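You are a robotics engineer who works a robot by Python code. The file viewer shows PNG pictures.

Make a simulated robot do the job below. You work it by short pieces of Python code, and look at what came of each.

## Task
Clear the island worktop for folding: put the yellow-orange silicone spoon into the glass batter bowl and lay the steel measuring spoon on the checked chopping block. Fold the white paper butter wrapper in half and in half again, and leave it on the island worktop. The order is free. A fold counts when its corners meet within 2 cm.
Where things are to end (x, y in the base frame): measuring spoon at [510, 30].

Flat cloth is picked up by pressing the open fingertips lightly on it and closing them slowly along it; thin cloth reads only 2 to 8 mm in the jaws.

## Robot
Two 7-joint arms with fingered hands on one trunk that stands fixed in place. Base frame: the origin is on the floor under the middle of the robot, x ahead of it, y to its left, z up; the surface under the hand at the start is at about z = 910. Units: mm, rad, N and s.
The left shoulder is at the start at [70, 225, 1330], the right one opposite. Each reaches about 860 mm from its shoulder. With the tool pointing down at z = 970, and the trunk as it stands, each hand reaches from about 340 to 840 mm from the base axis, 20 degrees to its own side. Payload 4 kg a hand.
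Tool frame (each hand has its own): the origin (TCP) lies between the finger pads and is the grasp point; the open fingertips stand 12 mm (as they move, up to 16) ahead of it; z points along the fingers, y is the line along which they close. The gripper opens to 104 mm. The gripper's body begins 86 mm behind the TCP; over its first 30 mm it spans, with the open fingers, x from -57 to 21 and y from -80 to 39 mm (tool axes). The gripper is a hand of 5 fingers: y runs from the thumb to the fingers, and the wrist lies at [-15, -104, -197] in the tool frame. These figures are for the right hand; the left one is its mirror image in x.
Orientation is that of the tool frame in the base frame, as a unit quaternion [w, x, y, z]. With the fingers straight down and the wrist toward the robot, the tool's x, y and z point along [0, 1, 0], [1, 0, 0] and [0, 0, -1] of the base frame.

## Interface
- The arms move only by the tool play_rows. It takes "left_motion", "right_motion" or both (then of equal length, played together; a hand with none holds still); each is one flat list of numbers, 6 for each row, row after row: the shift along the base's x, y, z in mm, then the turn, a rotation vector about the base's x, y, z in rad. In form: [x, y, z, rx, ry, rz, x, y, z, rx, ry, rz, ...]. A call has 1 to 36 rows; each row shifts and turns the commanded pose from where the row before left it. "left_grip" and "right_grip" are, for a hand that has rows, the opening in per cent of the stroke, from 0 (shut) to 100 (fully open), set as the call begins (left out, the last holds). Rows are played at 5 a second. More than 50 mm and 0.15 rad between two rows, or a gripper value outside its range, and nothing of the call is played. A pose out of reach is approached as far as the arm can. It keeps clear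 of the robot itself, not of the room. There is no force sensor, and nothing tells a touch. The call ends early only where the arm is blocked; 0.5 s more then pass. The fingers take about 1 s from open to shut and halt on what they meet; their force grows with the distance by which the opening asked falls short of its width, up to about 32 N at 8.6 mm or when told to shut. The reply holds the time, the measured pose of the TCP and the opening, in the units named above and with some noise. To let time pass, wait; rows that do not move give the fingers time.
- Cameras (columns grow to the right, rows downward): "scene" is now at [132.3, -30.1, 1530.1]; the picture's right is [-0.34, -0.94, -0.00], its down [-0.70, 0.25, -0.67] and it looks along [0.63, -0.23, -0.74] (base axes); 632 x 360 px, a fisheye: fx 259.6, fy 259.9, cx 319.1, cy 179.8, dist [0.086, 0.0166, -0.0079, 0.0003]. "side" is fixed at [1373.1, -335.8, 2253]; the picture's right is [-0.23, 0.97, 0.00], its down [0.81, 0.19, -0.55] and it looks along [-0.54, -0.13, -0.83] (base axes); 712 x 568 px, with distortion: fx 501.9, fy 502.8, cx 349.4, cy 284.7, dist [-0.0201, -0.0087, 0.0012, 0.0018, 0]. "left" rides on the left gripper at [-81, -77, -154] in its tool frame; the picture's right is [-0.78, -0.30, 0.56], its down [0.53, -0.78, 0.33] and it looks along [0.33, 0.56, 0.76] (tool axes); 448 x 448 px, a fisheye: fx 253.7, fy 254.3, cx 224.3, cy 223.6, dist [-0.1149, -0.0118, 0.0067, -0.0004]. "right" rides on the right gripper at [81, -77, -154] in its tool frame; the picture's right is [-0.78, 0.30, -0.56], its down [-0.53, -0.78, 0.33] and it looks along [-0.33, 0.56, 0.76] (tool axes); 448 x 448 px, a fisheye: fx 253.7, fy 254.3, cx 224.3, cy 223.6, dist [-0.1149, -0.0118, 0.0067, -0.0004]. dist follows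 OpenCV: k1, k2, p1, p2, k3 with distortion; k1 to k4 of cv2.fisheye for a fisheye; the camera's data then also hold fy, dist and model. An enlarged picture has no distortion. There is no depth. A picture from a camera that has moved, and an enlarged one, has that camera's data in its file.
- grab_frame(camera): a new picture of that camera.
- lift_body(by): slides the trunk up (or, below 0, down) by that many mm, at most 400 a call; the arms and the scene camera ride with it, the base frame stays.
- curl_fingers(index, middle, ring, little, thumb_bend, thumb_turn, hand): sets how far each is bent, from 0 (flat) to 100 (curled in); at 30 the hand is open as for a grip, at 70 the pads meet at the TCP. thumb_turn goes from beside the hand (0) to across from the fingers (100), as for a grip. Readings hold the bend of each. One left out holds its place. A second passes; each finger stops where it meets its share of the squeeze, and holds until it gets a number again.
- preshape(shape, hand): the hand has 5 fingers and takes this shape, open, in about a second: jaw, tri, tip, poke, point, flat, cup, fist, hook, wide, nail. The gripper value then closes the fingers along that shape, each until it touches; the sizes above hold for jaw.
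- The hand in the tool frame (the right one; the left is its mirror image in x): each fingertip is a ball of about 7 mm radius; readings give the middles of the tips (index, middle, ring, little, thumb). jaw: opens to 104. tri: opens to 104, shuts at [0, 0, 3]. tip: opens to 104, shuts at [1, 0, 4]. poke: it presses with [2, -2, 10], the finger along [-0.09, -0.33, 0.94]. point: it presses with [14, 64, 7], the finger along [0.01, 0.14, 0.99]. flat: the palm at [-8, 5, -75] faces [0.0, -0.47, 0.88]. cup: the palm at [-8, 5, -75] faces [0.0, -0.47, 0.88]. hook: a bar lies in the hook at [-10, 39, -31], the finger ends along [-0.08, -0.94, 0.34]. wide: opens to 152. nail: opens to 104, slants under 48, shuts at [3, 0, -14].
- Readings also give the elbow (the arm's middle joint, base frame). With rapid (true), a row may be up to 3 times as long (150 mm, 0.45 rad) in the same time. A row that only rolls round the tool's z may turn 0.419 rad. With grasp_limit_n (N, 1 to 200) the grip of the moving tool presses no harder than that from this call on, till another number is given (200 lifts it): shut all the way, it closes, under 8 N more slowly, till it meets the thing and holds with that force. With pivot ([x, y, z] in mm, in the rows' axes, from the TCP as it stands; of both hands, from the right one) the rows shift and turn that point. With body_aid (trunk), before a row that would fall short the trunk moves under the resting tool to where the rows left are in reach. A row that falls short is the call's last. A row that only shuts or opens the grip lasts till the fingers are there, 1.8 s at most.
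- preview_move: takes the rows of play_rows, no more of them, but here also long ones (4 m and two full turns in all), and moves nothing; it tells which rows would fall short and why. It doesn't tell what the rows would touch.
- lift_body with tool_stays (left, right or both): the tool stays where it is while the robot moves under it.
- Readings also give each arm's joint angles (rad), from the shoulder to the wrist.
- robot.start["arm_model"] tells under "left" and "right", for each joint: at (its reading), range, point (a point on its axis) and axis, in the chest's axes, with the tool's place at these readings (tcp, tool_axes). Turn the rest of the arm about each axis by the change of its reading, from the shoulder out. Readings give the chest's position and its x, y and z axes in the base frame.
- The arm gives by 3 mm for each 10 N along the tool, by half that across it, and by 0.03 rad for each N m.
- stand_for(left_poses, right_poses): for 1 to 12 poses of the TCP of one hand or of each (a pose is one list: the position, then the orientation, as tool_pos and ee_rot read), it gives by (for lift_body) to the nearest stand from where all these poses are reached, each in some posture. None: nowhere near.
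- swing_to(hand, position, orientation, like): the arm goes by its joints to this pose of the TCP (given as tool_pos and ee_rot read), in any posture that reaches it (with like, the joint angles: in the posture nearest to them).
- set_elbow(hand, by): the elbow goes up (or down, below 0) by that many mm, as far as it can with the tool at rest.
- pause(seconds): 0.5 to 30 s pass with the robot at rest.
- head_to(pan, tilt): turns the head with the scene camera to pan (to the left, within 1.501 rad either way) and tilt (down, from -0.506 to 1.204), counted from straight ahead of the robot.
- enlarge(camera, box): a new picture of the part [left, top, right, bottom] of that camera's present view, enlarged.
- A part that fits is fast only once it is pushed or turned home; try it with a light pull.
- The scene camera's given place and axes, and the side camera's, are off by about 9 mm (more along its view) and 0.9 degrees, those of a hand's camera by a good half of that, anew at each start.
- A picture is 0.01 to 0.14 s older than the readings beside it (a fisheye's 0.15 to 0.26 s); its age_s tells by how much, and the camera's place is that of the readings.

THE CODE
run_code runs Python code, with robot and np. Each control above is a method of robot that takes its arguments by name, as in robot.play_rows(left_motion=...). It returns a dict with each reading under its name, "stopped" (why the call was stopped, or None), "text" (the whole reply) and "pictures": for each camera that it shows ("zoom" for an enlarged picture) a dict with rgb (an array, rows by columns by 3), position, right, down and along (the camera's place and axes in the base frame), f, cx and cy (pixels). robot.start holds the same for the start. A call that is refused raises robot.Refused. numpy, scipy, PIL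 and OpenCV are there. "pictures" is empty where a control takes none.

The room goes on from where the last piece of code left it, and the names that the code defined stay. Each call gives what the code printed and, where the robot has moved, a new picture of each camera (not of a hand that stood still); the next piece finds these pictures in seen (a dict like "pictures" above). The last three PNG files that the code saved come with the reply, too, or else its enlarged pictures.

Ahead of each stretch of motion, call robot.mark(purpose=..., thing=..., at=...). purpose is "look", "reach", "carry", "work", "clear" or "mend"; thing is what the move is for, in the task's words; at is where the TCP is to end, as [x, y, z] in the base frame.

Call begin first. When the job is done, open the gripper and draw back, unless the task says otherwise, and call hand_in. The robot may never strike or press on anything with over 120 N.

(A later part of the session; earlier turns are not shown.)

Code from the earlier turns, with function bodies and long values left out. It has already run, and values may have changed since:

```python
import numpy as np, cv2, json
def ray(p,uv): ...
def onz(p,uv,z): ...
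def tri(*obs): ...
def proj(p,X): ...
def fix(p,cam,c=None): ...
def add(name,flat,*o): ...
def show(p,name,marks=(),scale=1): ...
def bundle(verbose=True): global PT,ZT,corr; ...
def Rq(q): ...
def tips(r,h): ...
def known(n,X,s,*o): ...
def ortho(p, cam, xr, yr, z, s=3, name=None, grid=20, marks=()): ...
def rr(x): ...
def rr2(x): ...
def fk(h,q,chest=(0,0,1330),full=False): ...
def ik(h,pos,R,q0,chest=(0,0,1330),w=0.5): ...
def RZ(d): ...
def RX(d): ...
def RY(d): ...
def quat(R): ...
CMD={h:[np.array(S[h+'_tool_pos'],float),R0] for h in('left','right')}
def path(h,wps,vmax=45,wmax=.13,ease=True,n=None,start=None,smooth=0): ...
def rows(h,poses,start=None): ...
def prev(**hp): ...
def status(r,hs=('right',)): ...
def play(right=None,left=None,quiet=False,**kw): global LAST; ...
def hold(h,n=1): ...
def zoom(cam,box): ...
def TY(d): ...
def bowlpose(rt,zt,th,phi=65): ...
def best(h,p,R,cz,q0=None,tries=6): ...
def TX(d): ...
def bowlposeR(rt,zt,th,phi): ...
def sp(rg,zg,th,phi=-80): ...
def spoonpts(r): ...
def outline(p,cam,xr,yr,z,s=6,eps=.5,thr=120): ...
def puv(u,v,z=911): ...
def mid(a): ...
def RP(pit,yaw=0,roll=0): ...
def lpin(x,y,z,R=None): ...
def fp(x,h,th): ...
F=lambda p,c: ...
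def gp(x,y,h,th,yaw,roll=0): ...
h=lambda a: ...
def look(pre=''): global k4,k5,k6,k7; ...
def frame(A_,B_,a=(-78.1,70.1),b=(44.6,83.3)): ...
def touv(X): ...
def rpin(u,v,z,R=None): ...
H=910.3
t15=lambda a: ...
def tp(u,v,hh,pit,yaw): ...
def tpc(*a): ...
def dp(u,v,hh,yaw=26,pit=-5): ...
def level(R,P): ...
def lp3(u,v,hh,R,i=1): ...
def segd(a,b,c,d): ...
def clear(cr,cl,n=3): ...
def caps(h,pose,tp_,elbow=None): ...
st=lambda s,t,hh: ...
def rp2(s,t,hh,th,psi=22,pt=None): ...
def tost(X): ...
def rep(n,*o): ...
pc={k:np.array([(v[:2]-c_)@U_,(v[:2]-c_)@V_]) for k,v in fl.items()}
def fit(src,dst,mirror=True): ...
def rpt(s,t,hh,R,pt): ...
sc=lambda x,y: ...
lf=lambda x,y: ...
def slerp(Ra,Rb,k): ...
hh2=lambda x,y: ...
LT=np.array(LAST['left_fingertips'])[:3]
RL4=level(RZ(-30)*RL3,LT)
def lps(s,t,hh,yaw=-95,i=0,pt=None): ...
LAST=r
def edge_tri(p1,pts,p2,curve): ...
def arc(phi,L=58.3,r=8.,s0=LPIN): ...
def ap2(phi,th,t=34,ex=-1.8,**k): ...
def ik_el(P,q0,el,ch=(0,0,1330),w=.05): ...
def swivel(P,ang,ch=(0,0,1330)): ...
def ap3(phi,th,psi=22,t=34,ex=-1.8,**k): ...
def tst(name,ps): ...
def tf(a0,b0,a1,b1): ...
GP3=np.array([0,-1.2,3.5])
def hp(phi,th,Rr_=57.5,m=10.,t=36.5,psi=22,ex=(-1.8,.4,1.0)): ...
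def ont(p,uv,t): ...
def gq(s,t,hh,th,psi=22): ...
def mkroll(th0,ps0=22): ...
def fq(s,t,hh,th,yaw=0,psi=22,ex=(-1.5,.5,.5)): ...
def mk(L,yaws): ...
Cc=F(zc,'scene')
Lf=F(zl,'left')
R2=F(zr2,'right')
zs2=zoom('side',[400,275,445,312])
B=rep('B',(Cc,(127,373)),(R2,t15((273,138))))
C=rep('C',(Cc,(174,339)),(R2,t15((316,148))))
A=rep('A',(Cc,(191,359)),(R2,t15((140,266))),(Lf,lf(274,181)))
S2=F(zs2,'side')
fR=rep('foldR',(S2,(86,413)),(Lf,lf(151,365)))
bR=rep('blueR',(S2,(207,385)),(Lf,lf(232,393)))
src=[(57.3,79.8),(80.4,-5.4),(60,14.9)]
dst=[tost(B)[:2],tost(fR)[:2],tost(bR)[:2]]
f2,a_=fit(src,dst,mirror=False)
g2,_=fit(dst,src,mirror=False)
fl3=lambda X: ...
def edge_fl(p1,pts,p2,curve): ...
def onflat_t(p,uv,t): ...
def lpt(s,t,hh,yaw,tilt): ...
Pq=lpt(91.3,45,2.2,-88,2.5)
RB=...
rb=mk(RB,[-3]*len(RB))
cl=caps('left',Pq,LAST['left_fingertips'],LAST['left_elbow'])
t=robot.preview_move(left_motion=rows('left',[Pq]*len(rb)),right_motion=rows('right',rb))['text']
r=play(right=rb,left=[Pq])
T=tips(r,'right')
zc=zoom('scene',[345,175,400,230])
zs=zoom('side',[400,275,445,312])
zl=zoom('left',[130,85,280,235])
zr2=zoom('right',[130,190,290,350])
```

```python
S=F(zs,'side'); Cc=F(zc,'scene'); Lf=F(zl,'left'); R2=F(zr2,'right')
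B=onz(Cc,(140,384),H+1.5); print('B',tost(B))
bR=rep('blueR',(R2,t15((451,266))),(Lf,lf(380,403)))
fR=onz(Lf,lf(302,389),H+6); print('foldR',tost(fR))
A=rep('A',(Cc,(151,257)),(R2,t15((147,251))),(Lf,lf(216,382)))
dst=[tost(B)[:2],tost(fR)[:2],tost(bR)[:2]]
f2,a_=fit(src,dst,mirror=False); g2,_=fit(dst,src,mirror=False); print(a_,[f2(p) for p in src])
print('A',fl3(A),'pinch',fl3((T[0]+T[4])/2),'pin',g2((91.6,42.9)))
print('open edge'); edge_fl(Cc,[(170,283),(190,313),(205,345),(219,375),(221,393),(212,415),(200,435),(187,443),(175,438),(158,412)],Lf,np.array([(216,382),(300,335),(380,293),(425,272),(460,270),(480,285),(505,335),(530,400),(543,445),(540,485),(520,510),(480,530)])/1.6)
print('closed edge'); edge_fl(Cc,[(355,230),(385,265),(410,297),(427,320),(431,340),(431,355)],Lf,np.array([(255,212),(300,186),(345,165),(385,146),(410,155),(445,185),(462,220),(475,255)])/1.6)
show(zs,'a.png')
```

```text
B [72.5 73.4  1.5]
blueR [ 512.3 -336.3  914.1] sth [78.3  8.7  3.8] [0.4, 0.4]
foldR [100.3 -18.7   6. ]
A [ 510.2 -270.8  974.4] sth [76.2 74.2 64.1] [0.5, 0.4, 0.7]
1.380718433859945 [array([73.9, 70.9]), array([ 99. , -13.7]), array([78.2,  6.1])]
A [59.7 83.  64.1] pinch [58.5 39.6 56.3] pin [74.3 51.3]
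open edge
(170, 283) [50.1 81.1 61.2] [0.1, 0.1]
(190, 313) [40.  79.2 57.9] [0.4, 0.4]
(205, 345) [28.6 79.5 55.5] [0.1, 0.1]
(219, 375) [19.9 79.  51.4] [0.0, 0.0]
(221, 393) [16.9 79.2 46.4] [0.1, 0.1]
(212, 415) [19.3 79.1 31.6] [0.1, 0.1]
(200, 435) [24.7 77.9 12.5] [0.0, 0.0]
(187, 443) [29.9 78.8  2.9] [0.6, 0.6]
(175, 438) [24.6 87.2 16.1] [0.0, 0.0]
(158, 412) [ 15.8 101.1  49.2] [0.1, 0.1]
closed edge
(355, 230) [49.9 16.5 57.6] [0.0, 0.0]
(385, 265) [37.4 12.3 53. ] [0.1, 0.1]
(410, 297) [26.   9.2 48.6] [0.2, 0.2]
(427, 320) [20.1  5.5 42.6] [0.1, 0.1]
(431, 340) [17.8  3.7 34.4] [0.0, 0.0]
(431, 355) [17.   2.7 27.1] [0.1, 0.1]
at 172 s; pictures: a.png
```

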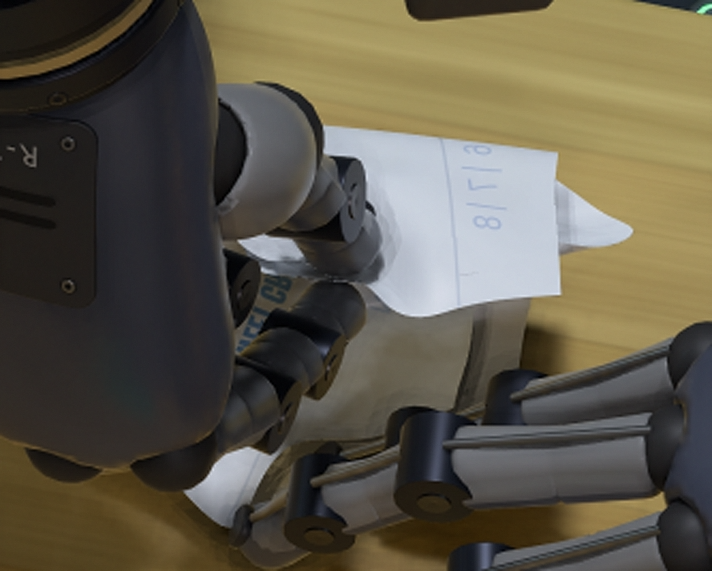

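```python
def fq(s,t,hh,th,yaw=0,psi=22,ex=(.4,.5,.2)):
    x=f2((s,t)); R=RZ(yaw)*RY(th)*RZ(psi)*RP(90); return st(x[0]+ex[0],x[1]+ex[1],hh+ex[2])-R.apply(GP3),R
RC=[(58.7,39,53,131),(59,38,48,133),(59,37.3,43,135),(59,37,40,136),(59,37,40,136)]
rc=mk(RC,[-3]*len(RC))
cl=caps('left',CMD['left'],LAST['left_fingertips'],LAST['left_elbow'])
print([clear(caps('right',a,LAST['right_fingertips']),cl,1) for a in rc])
tst('C+fin',rc+mk([(60,37,30,139),(61,37,20,142),(62,37,14,143)],[-3]*3))
assert tst('C',rc)
robot.mark(purpose='work',thing='butter wrapper',at=[float(v) for v in rc[-1][0]])
r=play(right=rc)
T=tips(r,'right'); print(fl3((T[0]+T[4])/2),[tost(t) for t in tips(r,'left')[:3]])
zc=zoom('scene',[345,175,400,230]); zs=zoom('side',[400,275,445,312]); zl=zoom('left',[130,85,280,235]); zr2=zoom('right',[130,190,290,350])
show(zs,'a.png'); show(zc,'b.png'); show(zl,'c.png',scale=1.6)
```

```text
[[(18, 'f0t', 'f0t')], [(16, 'f0t', 'f0t')], [(14, 'f0t', 'f0t')], [(11, 'f0t', 'f1t')], [(11, 'f0t', 'f1t')]]
C+fin 8 every row is in reach
C 5 every row is in reach
t 173.2 stopped None chest [-0.2, 0.9, 1329.9]
right [514.8, -318.6, 952.2] err [ 0.7 -0.8  0.3] rot [-0.1 -0.2  0.3] w 0.7 bend [70.0, 94.0, 96.0, 97.0, 70.0, 100.0]
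   q [0.667, 0.595, -0.342, 1.155, 0.998, -1.787, 0.389] elbow [254.8, -405.7, 1123.7]
   tips [[1.1, 6.3, 4.0], [-9.0, -3.6, -47.9], [-25.4, -7.2, -57.2], [-36.8, -7.8, -62.9], [-1.0, -8.7, 2.9]]
[60.2 36.7 40.5] [array([91.7, 43.1,  6.8]), array([110.6,  32.2,   5. ]), array([129.6,  44.8,   5.5])]
at 173 s; pictures: scene, right, side, a.png, b.png, c.png
```

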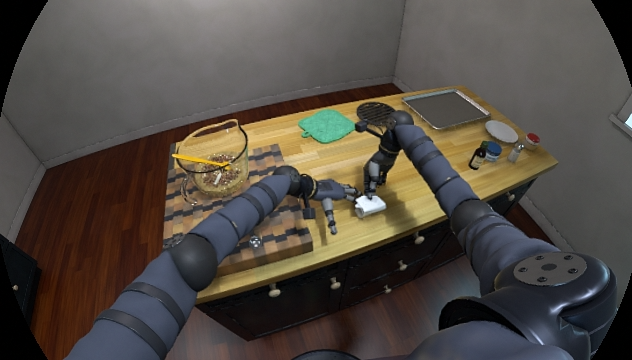

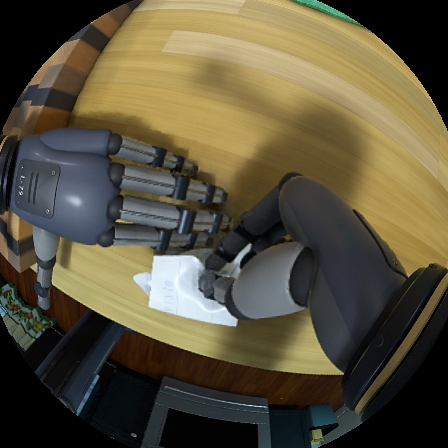

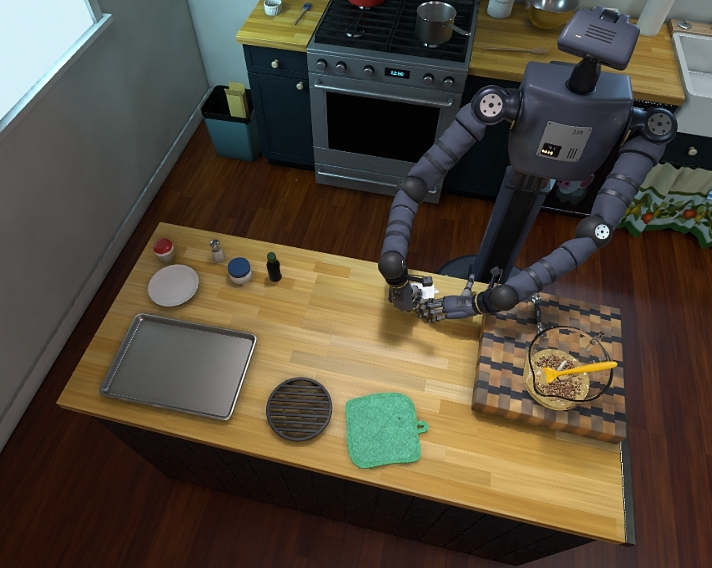

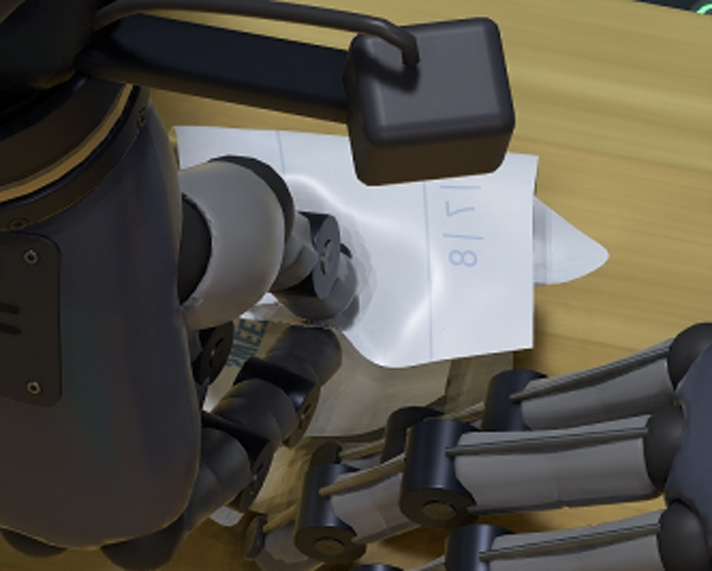

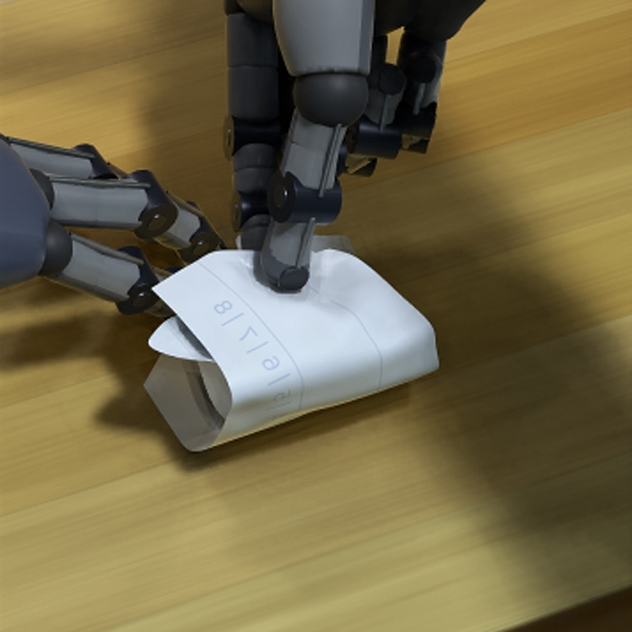

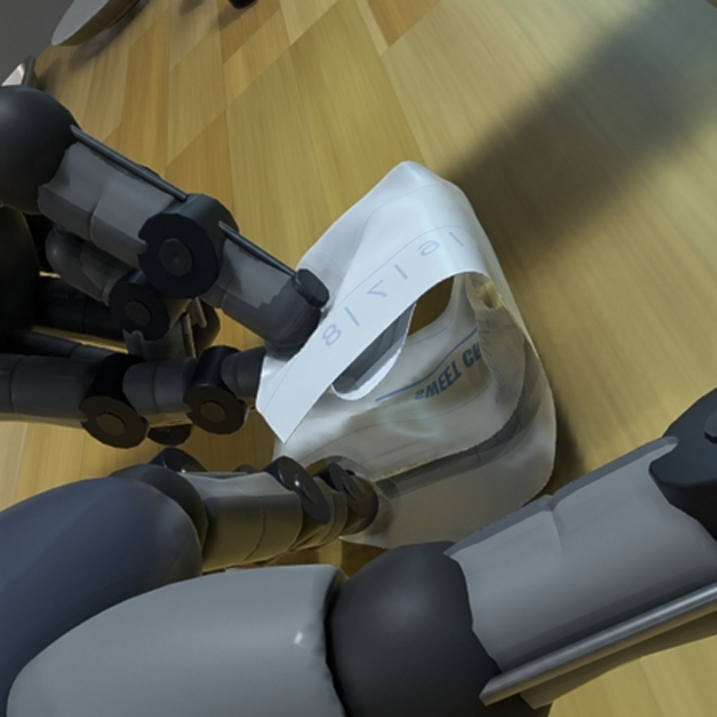

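```python
S=F(zs,'side'); Cc=F(zc,'scene'); Lf=F(zl,'left'); R2=F(zr2,'right')
B=onz(Cc,(143,388),H+1.5); print('B',tost(B),fl3(B))
print('blueR',tost(onz(Lf,lf(376,400),H+3.5)))
A=rep('A',(Cc,(152,288)),(S,(532,348)),(Lf,lf(284,443))); print(fl3(A))
print('prot',fl3(rep('prot',(Cc,(149,343)),(S,(609,256)))))
print('open edge'); edge_fl(Cc,[(175,314),(200,343),(218,368),(229,388),(231,405),(224,425),(214,443),(202,451)],Lf,np.array([(284,443),(340,375),(400,315),(440,280),(465,271),(490,280),(515,320),(540,375),(554,420),(555,460),(545,490),(520,510),(480,530)])/1.6)
print('closed edge'); edge_fl(Cc,[(362,262),(385,285),(410,305),(428,322),(436,345),(438,366)],Lf,np.array([(297,262),(330,225),(370,192),(395,168),(410,161),(435,172),(460,190),(475,220),(490,255)])/1.6)
print('base open edge',[fl3(onz(Cc,p,H+1.5)).tolist() for p in [(165,418),(183,443),(192,451)]])
show(zr2,'a.png',scale=1.5)
zl2=zoom('left',[195,125,265,195]); show(zl2,'b.png',scale=1.8)
```

```text
B [70.7 73.1  1.5] [54.2 82.   1.5]
blueR [79.5  6.5  3.5]
A [ 511.9 -273.4  955.8] sth [77.9 71.6 45.5] [0.7, 0.5, 0.5]
[61.3 80.4 45.5]
prot [ 489.6 -261.6  959.8] sth [55.6 83.4 49.5] [0.4, 0.4]
prot [39.3 92.7 49.5]
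open edge
(175, 314) [46.9 79.5 48.6] [0.1, 0.1]
(200, 343) [33.7 77.8 49.3] [0.0, 0.0]
(218, 368) [23.5 77.1 49.5] [0.2, 0.2]
(229, 388) [17.1 76.4 47.1] [0.1, 0.1]
(231, 405) [15.4 75.7 40. ] [0.0, 0.0]
(224, 425) [17.3 75.3 26.6] [0.0, 0.0]
(214, 443) [20.7 75.1 12.4] [0.1, 0.1]
(202, 451) [26.1 75.1  1.2] [0.5, 0.5]
closed edge
(362, 262) [47.5 12.7 42.8] [0.1, 0.1]
(385, 285) [36.6 10.6 42.7] [0.1, 0.1]
(410, 305) [28.2  6.3 40.8] [0.0, 0.0]
(428, 322) [21.4  3.7 39.4] [0.1, 0.1]
(436, 345) [16.8  2.  31.9] [0.1, 0.1]
(438, 366) [15.3  0.  22. ] [0.0, 0.0]
base open edge [[41.0, 80.7, 1.5], [30.3, 79.7, 1.5], [26.6, 78.5, 1.5]]
at 173 s; pictures: a.png, b.png
```

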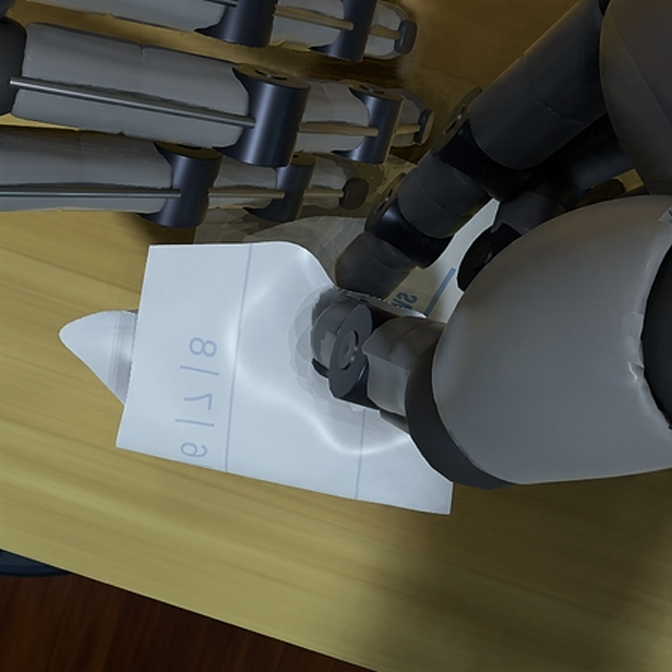

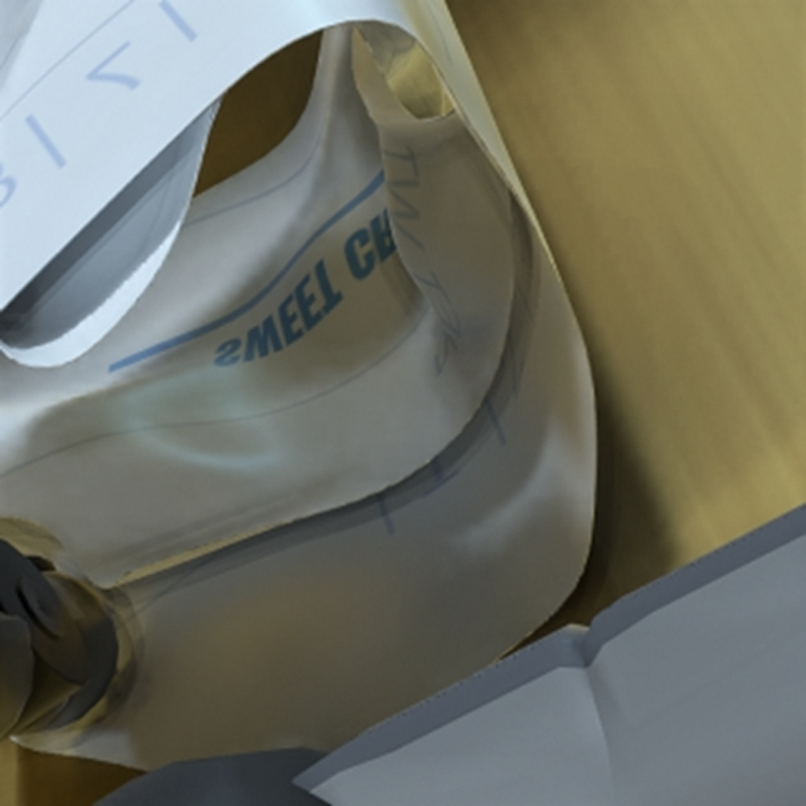

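```python
LTf=np.array([[-8.8,79.9,-8.1],[11.0,92.0,-7.9],[30.3,82.0,-10.2],[44,54.2,-18],[-107.8,-43,-87.8]])
def lring(s,t,hh,yaw,tilt=0,fl=True):
    R=RZ(yaw+95)*RY(-tilt)*RL4; x=f2((s,t)) if fl else (s,t); return st(x[0],x[1],hh)-R.apply(LTf[2]),R
def lidx(s,t,hh,yaw,tilt=0):
    R=RZ(yaw+95)*RY(-tilt)*RL4; x=f2((s,t)); return st(x[0],x[1],hh)-R.apply(LTf[0]),R
for yaw in (-60,-52,-45):
    P=lring(29,37,8,yaw); print(yaw,[fl3(P[0]+P[1].apply(t)).tolist() for t in LTf],best('left',*P,1330,tries=2))
pl_=[lidx(75.5,53,9,-88,2),lidx(80,61,20,-88,1),lidx(81,74,38,-87),lidx(79,88,58,-85),lidx(66,94,72,-80),lidx(46,90,77,-73),lidx(26,76,77,-66),lidx(10,54,74,-59),lidx(1,34,70,-54),lring(29,38,67,-52),lring(29,37,65,-52)]
cr=caps('right',CMD['right'],LAST['right_fingertips'],LAST['right_elbow'])
for P in pl_: print([fl3(P[0]+P[1].apply(t)).round().tolist() for t in LTf[:4]],clear(cr,caps('left',P,LTf),2))
print(robot.preview_move(left_motion=rows('left',pl_+[lring(33,37,40,-52),lring(36,37,4,-52)]))['text'])
```

```text
-60 [[-6.3, 19.9, 8.3], [16.9, 18.8, 8.4], [29.0, 37.0, 8.0], [27.6, 68.8, 11.0], [-152.6, 91.3, 77.2]] e 0.0 marg 0.28 q [0.84, -0.12, -1.53, 1.29, 0.53, -0.77, 0.55] elbow [ 313.  165. 1114.] wrist [ 372. -138. 1079.]
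-52 [[-3.6, 15.2, 8.3], [19.6, 17.3, 8.4], [29.0, 37.0, 8.0], [23.2, 68.3, 11.0], [-158.4, 65.4, 77.2]] e 0.0 marg 0.24 q [0.81, -0.16, -1.54, 1.3, 0.35, -0.86, 0.77] elbow [ 304.  152. 1108.] wrist [ 348. -154. 1079.]
-45 [[-0.7, 11.3, 8.3], [22.1, 16.3, 8.4], [29.0, 37.0, 8.0], [19.4, 67.4, 11.0], [-160.5, 42.4, 77.2]] e 0.0 marg 0.19 q [0.78, -0.21, -1.55, 1.28, 0.22, -0.94, 0.94] elbow [ 294.  136. 1104.] wrist [ 329. -172. 1079.]
[[76.0, 53.0, 9.0], [96.0, 41.0, 10.0], [115.0, 52.0, 10.0], [128.0, 80.0, 14.0]] [(10, 'f0t', 'f1t'), (11, 'f0t', 'f0t')]
[[80.0, 61.0, 20.0], [100.0, 49.0, 20.0], [119.0, 60.0, 20.0], [133.0, 88.0, 24.0]] [(7, 'f0t', 'f1t'), (9, 'f0', 'f1t')]
[[81.0, 74.0, 38.0], [101.0, 62.0, 38.0], [120.0, 73.0, 38.0], [133.0, 102.0, 41.0]] [(14, 'f0t', 'f1t'), (15, 'f0', 'f1t')]
[[79.0, 88.0, 58.0], [100.0, 77.0, 58.0], [118.0, 89.0, 58.0], [130.0, 118.0, 61.0]] [(33, 'f0t', 'f1t'), (34, 'f0', 'f1t')]
[[66.0, 94.0, 72.0], [87.0, 85.0, 72.0], [105.0, 98.0, 72.0], [115.0, 128.0, 75.0]] [(42, 'tht', 'f1t'), (44, 'th', 'f1t')]
[[46.0, 90.0, 77.0], [68.0, 84.0, 77.0], [84.0, 99.0, 77.0], [90.0, 130.0, 80.0]] [(35, 'tht', 'f1t'), (39, 'th', 'f1t')]
[[26.0, 76.0, 77.0], [49.0, 72.0, 77.0], [63.0, 89.0, 77.0], [65.0, 121.0, 80.0]] [(25, 'tht', 'f1t'), (33, 'th', 'f1t')]
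[[10.0, 54.0, 74.0], [33.0, 53.0, 74.0], [45.0, 72.0, 74.0], [43.0, 104.0, 77.0]] [(17, 'tht', 'f1t'), (25, 'tht', 'f2t')]
[[1.0, 34.0, 70.0], [24.0, 35.0, 70.0], [34.0, 55.0, 70.0], [30.0, 86.0, 73.0]] [(15, 'tht', 'f2t'), (17, 'tht', 'f1t')]
[[-4.0, 16.0, 67.0], [20.0, 18.0, 67.0], [29.0, 38.0, 67.0], [23.0, 69.0, 70.0]] [(12, 'tht', 'f2t'), (23, 'tht', 'f1t')]
[[-4.0, 15.0, 65.0], [20.0, 17.0, 65.0], [29.0, 37.0, 65.0], [23.0, 68.0, 68.0]] [(11, 'tht', 'f2t'), (23, 'tht', 'f1t')]
every row is in reach
left fingertips at the last pose, as now bent (base frame): [[457.0, -341.0, 916.0], [478.0, -338.0, 914.0], [487.0, -317.0, 914.0], [481.0, -286.0, 917.0], [299.0, -293.0, 983.0]]
at 173 s; pictures: scene, side
```

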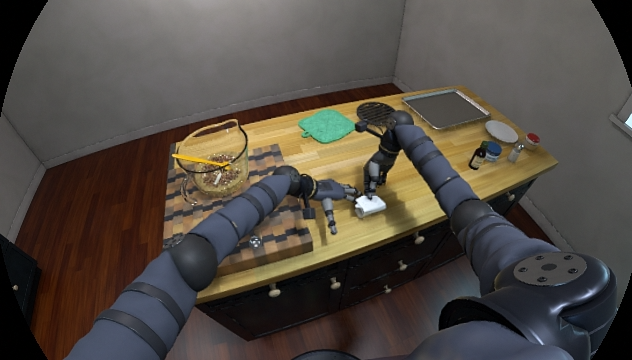

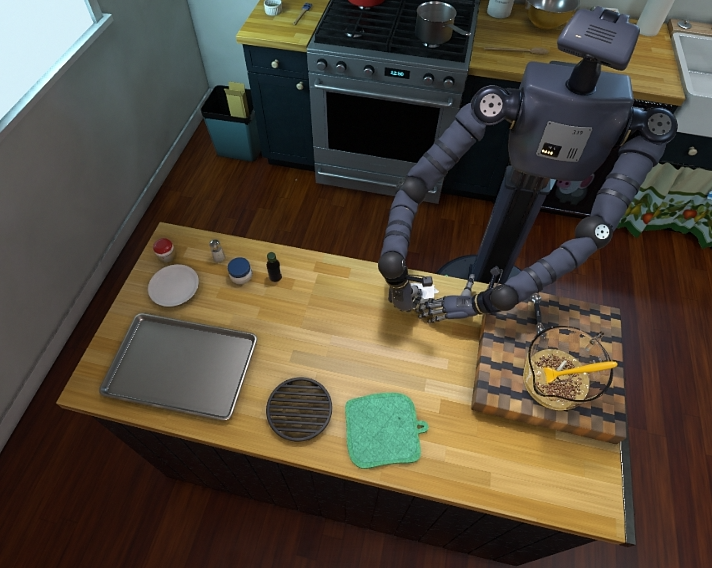

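```python
robot.mark(purpose='work',thing='butter wrapper',at=[float(v) for v in pl_[-1][0]])
r=play(left=pl_[:5]+[lidx(56,94,77,-77)])
zc=zoom('scene',[345,175,400,230]); zs=zoom('side',[400,275,445,312]); zl=zoom('left',[130,100,280,250]); zr2=zoom('right',[130,190,290,350])
show(zs,'a.png'); show(zc,'b.png'); show(zr2,'c.png',scale=1.5)
```

```text
t 175.1 stopped None chest [1.3, 0.1, 1329.9]
left [496.0, -183.4, 968.0] err [-0.2 -1.3  0. ] rot [-0.  0. -0.] w 162.2 bend [13.0, 10.0, 14.0, 33.0, 5.0, 3.0]
   q [1.169, 0.082, -1.576, 1.285, 1.403, -0.661, -0.199] elbow [373.7, 232.4, 1200.8]
   tips [[-8.5, 81.3, -9.1], [11.2, 92.0, -6.7], [29.6, 80.1, -9.5], [44.0, 54.2, -18.0], [-107.8, -43.0, -87.8]]
at 175 s; pictures: scene, left, side, a.png, b.png, c.png
```

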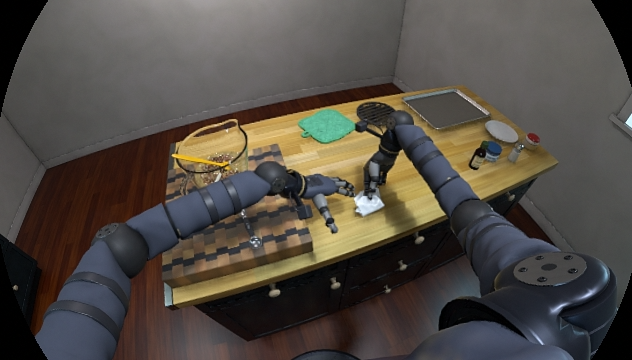

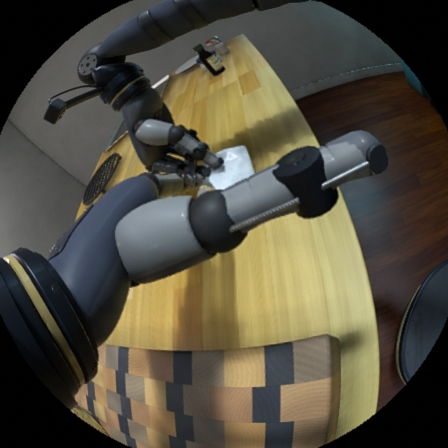

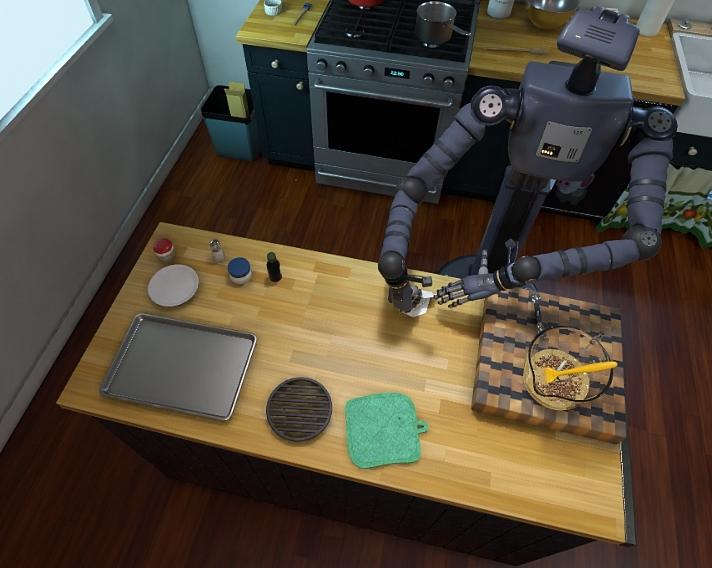

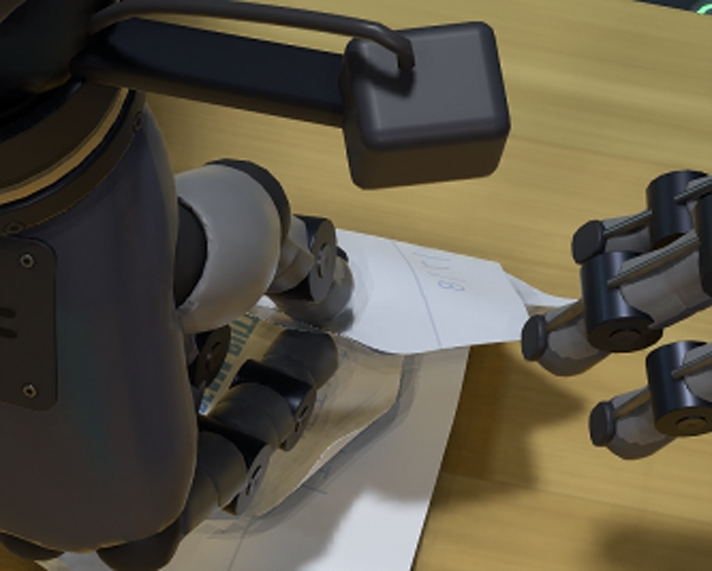

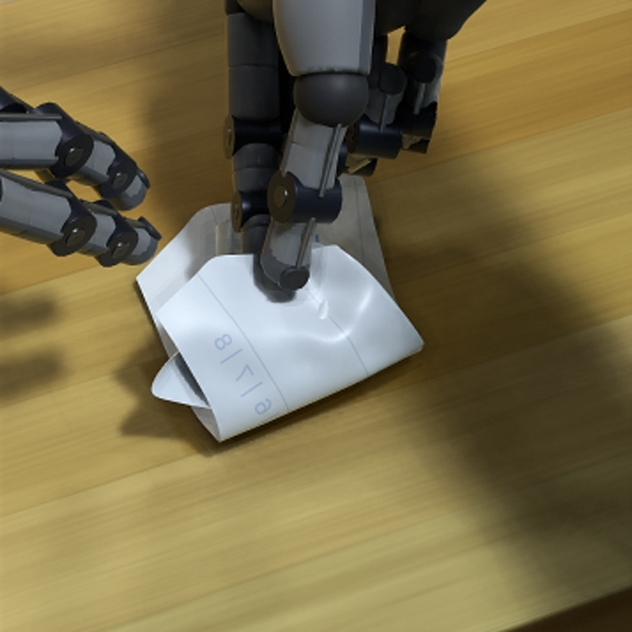

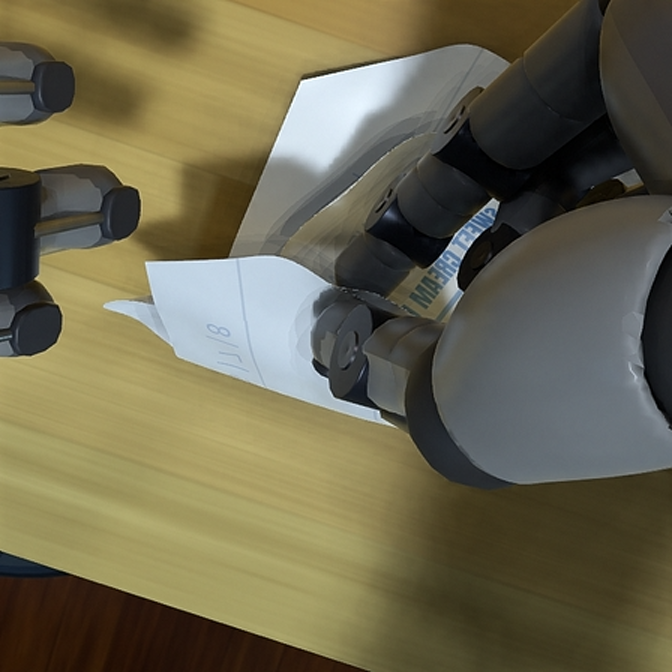

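```python
S=F(zs,'side'); Cc=F(zc,'scene'); Lf=F(zl,'left'); R2=F(zr2,'right')
B=rep('B',(Cc,(136,281)),(R2,t15((301,78))))
A=rep('A',(Cc,(156,312)),(R2,t15((145,262))),(S,(530,340)))
print('low edge',[tost(onz(R2,t15(p),H+1.5)).tolist() for p in [(380,62),(450,46),(472,45),(490,52),(510,63)]])
print('open edge',[tost(onz(R2,t15(p),H+1.5)).tolist() for p in [(275,140),(250,205),(230,255)]])
rr=LAST; pR=np.array(rr['right_tool_pos']); RR=Rq(rr['right_ee_rot'])
for nm,a,b in(('DIP',(238,212),(378,205)),('PIP',(230,133),(452,122))):
    X,e=tri((Cc,a),(R2,t15(b))); print(nm,RR.inv().apply(X-pR),e)
zs3=zoom('side',[395,290,440,327]); show(zs3,'a.png'); show(zl,'b.png',scale=1.6)
```

```text
B [ 545.3 -287.9  912.5] sth [111.3  57.1   2.2] [0.2, 0.2]
A [ 506.1 -273.   950.3] sth [72.1 72.  40. ] [0.0, 0.7, 0.7]
low edge [[121.1, 40.5, 1.5], [130.2, 26.0, 1.5], [132.1, 21.1, 1.5], [131.9, 16.6, 1.5], [131.0, 11.2, 1.5]]
open edge [[94.5, 58.8, 1.5], [76.5, 60.0, 1.5], [62.2, 61.0, 1.5]]
DIP [ 9.6 12.9 -9.4] [0.3, 0.3]
PIP [ 13.1  21.3 -34.6] [0.1, 0.1]
at 175 s; pictures: a.png, b.png
```

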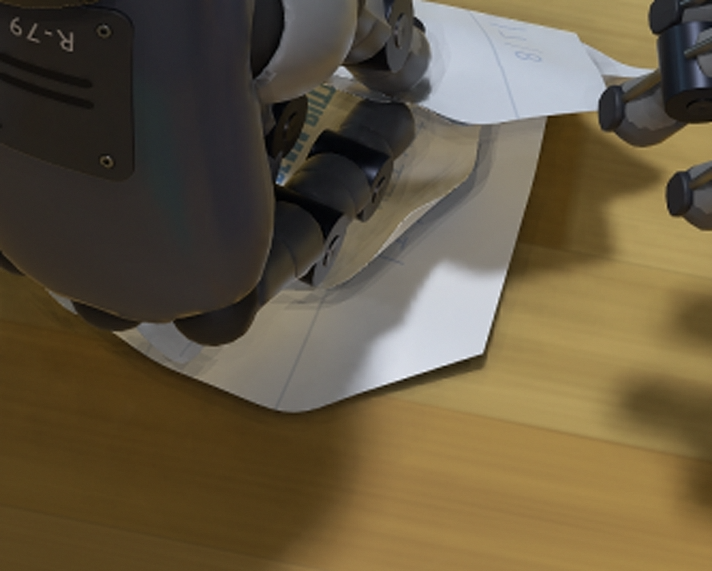

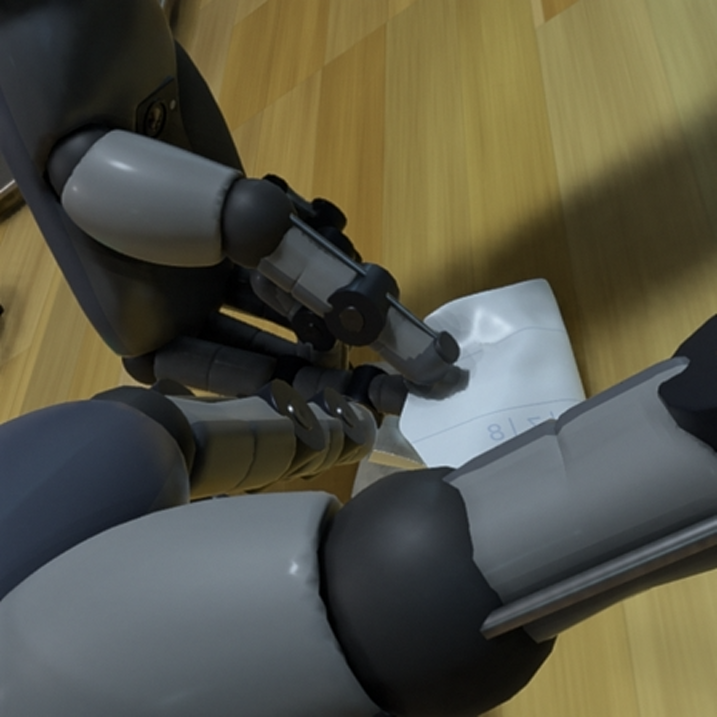

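```python
robot.mark(purpose='mend',thing='butter wrapper',at=[float(v) for v in CMD['right'][0]+[-38,26,0]])
r=robot.curl_fingers(middle=95,hand='left'); print(r['left_fingertips'],r['left_bend'])
cur=CMD['right']
ks=(.1,.3,.55,.8,.95,1,1)
pr_=[(cur[0]+np.array([-38,26,0])*k,cur[1]) for k in ks]
def lw(s,t,hh,yaw,tilt=0):
    R=RZ(yaw+95)*RY(-tilt)*RL4; return st(s,t,hh)-R.apply(LTf[0]),R
c0=tost(CMD['left'][0]+CMD['left'][1].apply(LTf[0])); print(c0)
tg=np.array([88,92,66.])
pl_=[lw(*(c0+(tg-c0)*k),-77-13*k,1.5*k) for k in ks]
LTm=LTf.copy(); LTm[1]=[9,-3,-48]
print([clear(caps('right',a,LAST['right_fingertips']),caps('left',b,LTm),1) for a,b in zip(pr_,pl_)])
t=robot.preview_move(left_motion=rows('left',pl_),right_motion=rows('right',pr_))['text']; print(t); assert t.startswith('every')
r=play(right=pr_,left=pl_)
zc=zoom('scene',[345,175,400,230]); zs=zoom('side',[400,275,445,312]); zl=zoom('left',[130,100,280,250]); zr2=zoom('right',[130,180,290,340])
show(zs,'a.png'); show(zc,'b.png'); show(zr2,'c.png',scale=1.5)
```

```text
[[-8.5, 81.3, -9.1], [11.2, 29.3, 6.1], [29.6, 80.1, -9.5], [44.0, 54.2, -18.0], [-107.8, -43.0, -87.8]] [13.0, 52.0, 14.0, 33.0, 5.0, 3.0]
[72.3 85.1 77. ]
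[[(42, 'tht', 'f0t')], [(39, 'tht', 'f0t')], [(38, 'tht', 'f0t')], [(38, 'f0', 'f0t')], [(34, 'f0', 'f0t')], [(32, 'f0', 'f0t')], [(32, 'f0', 'f0t')]]
every row is in reach
left fingertips at the last pose, as now bent (base frame): [[522.0, -254.0, 977.0], [541.0, -204.0, 954.0], [561.0, -254.0, 976.0], [575.0, -226.0, 980.0], [426.0, -120.0, 1043.0]]
right fingertips at the last pose, as now bent (base frame): [[480.0, -290.0, 945.0], [503.0, -320.0, 983.0], [502.0, -338.0, 987.0], [501.0, -351.0, 988.0], [470.0, -291.0, 956.0]]
t 178.2 stopped None chest [1.1, 0.3, 1330.0]
right [477.7, -292.9, 951.9] err [ 1.6 -1.1  0. ] rot [0.1 0.2 0.1] w 0.7 bend [70.0, 94.0, 96.0, 97.0, 70.0, 100.0]
   q [0.524, 0.621, -0.302, 1.388, 1.03, -1.817, 0.515] elbow [225.8, -408.1, 1104.2]
   tips [[1.1, 6.3, 4.0], [-9.0, -3.6, -47.9], [-25.4, -7.2, -57.2], [-36.8, -7.8, -62.9], [-1.0, -8.7, 2.9]]
left [529.7, -175.1, 956.2] err [-0.5 -0.2 -1.1] rot [-0.1  0.1 -0. ] w 162.2 bend [13.0, 92.0, 14.0, 33.0, 5.0, 3.0]
   q [1.133, -0.017, -1.454, 0.96, 1.737, -0.838, -0.845] elbow [369.5, 196.0, 1192.8]
   tips [[-8.5, 81.3, -9.1], [10.6, -15.2, -44.2], [29.6, 80.1, -9.5], [44.0, 54.2, -18.0], [-107.8, -43.0, -87.8]]
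at 178 s; pictures: scene, right, left, side, a.png, b.png, c.png
```

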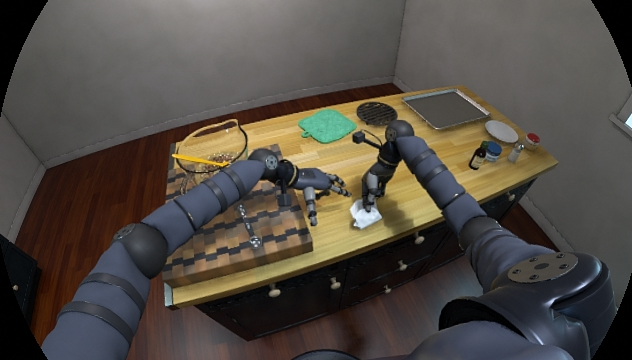

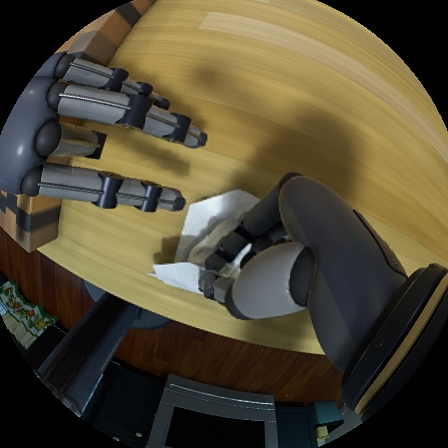

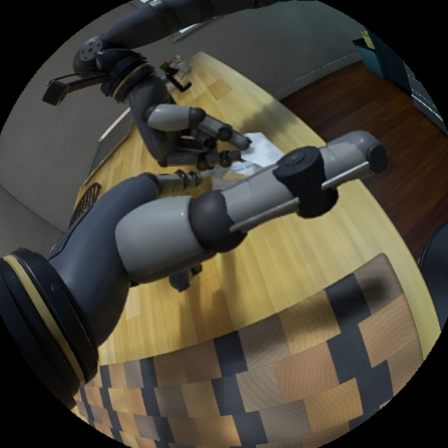

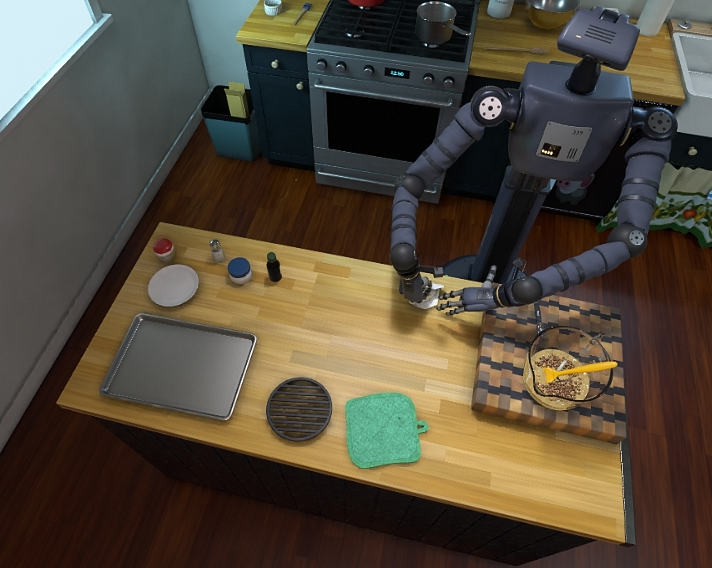

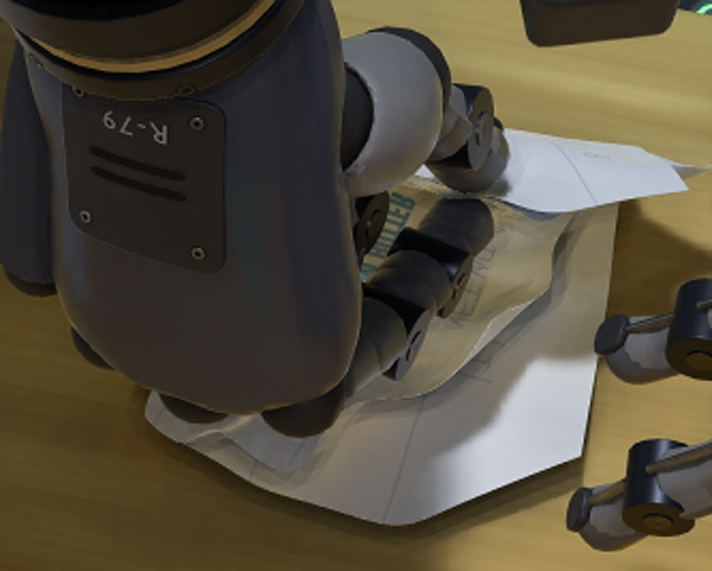

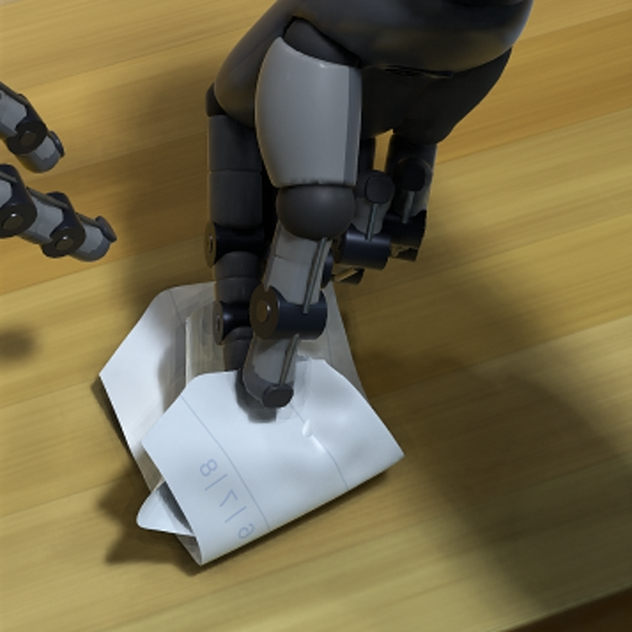

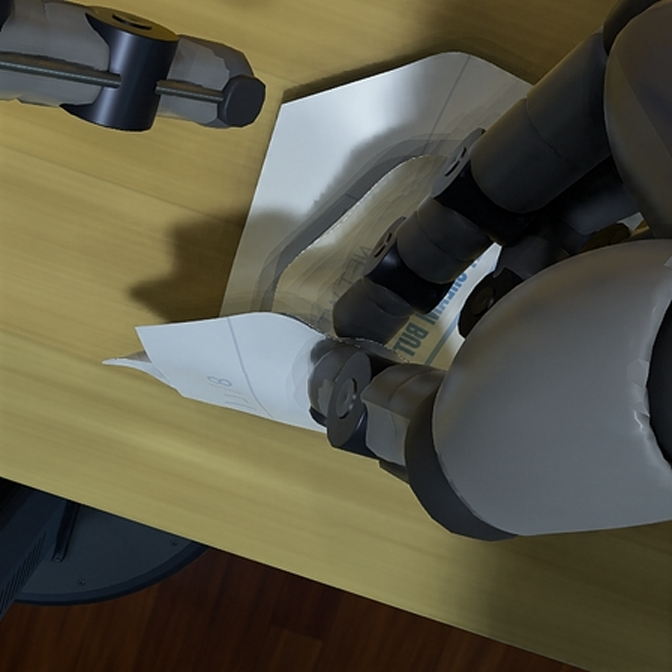

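```python
S=F(zs,'side'); Cc=F(zc,'scene'); Lf=F(zl,'left'); R2=F(zr2,'right')
B=rep('B',(Cc,(98,377)),(R2,t15((282,103))),(S,(582,457)))
l4=rep('l4R',(R2,t15((469,54))),(S,(385,525)),(Cc,(173,289)))
fR=onz(S,(145,420),H+8); print('foldR',tost(fR))
A=rep('A',(Cc,(140,444)),(R2,t15((135,327))),(S,(688,190)))
def flat_of(uv): a=np.radians(5); return np.array([uv[0]*np.cos(a)+uv[1]*np.sin(a),-uv[0]*np.sin(a)+uv[1]*np.cos(a)])
o_=np.array([57.3,79.8])-flat_of(pc['B']); FL={k:flat_of(v)+o_ for k,v in pc.items()}; print({k:FL[k].round(1).tolist() for k in('B','l4R','l2R','A','notch')})
src=[FL['B'],FL['l4R'],(80.4,-5.4)]; dst=[tost(B)[:2],tost(l4)[:2],tost(fR)[:2]]
f2,a_=fit(src,dst,mirror=False); g2,_=fit(dst,src,mirror=False); print(a_,[f2(p) for p in src])
T=tips(LAST,'right'); print('pinch',fl3((T[0]+T[4])/2),'A',fl3(A),'pin world',f2((75.5,48.5)))
print('flap edge'); edge_fl(S,[(553,250),(548,292),(520,306),(490,326),(470,360),(440,394),(400,400)],R2,np.array([(275,310),(278,278),(300,250),(330,225),(365,192),(400,162),(430,155),(445,158)])/1.5)
zl=zoom('left',[190,130,270,210]); show(zl,'a.png',scale=1.7)
```

```text
B [ 510.3 -257.5  917.6] sth [76.3 87.5  7.3] [0.3, 0.4, 0.3]
l4R [ 534.8 -294.6  917.3] sth [100.8  50.4   7. ] [0.9, 0.8, 1.4]
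foldR [88.6 -0.3  8. ]
A [ 463.  -247.   950.3] sth [29. 98. 40.] [0.4, 0.8, 0.7]
{'B': [57.3, 79.8], 'l4R': [82.6, 43.7], 'l2R': [79.1, -16.5], 'A': [-66.3, 77.3], 'notch': [-56.6, 10.6]}
-7.092675276061421 [array([77.6, 88. ]), array([98.2, 49.1]), array([90. ,  0.6])]
pinch [24.9 41.1 40.3] A [ 7.9 83.8 40. ] pin world [91.7 54.7]
flap edge
(553, 250) [13.  60.9 11.8] [0.0, 0.0]
(548, 292) [-10.9  61.2 -39.1] [0.0, 0.0]
(520, 306) [37.5 58.6 25.1] [0.0, 0.0]
(490, 326) [52.1 54.5 36.9] [0.0, 0.0]
(470, 360) [53.  52.5 24.2] [0.1, 0.1]
(440, 394) [58.7 48.6 17.7] [0.0, 0.0]
(400, 400) [62.9 41.3 17.8] [0.0, 0.0]
at 178 s; pictures: a.png
```

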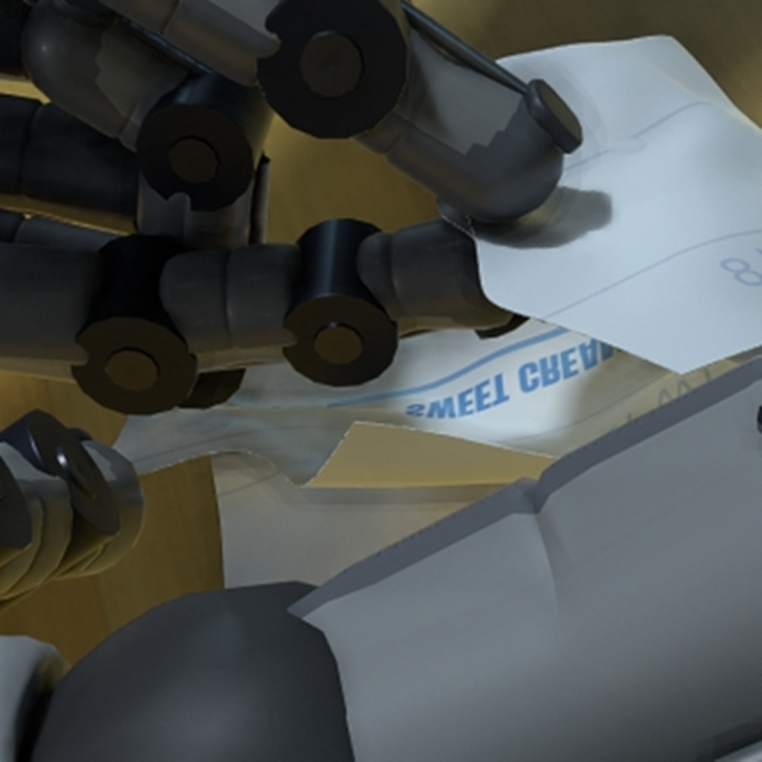

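```python
pl_=[lw(89.5,84,55,-90,1.7),lw(91,70,37,-90,2),lw(91.5,58,22,-90,2),lw(91.5,55,12,-90,2),lw(91.5,55,6,-90,2),lw(91.5,55,2.6,-90,2),lw(91.5,55,2.6,-90,2)]
LTm=np.array(LAST['left_fingertips'])
cr=caps('right',CMD['right'],LAST['right_fingertips'])
print([clear(cr,caps('left',b,LTm),1) for b in pl_[:5]])
t=robot.preview_move(left_motion=rows('left',pl_))['text']; print(t); assert t.startswith('every')
robot.mark(purpose='mend',thing='butter wrapper',at=[float(v) for v in pl_[-1][0]])
r=play(left=pl_); print([tost(t) for t in tips(r,'left')[:4]])
zc=zoom('scene',[345,175,400,230]); zs=zoom('side',[400,275,445,312]); zl=zoom('left',[160,110,300,250]); zr2=zoom('right',[130,180,290,340])
show(zs,'a.png'); show(zl,'b.png',scale=1.6); show(zr2,'c.png',scale=1.5)
```

```text
[[(20, 'f0', 'f0t')], [(3, 'f0', 'f0t')], [(-2, 'f0', 'f0t')], [(2, 'f0', 'f0t')], [(5, 'f0', 'f0t')]]
every row is in reach
left fingertips at the last pose, as now bent (base frame): [[525.0, -291.0, 913.0], [545.0, -191.0, 935.0], [564.0, -291.0, 913.0], [579.0, -263.0, 917.0], [429.0, -157.0, 979.0]]
t 180.1 stopped None chest [-0.3, 0.4, 1331.2]
left [533.9, -212.9, 894.6] err [ 0.  -1.   0.5] rot [-0.5 -0.1 -0.1] w 162.7 bend [12.0, 95.0, 13.0, 33.0, 5.0, 3.0]
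   q [1.031, -0.264, -1.377, 0.522, 1.773, -0.829, -1.141] elbow [339.5, 121.8, 1173.4]
   tips [[-8.0, 82.2, -10.3], [10.3, -11.2, -50.8], [29.5, 82.2, -10.6], [44.0, 54.2, -18.0], [-107.8, -43.0, -87.8]]
[array([92.3, 52.2,  6.2]), array([111.8, 150.2,  32.7]), array([129.7,  52.1,   5.3]), array([144.5,  80.8,   8.3])]
at 180 s; pictures: scene, left, side, a.png, b.png, c.png
```

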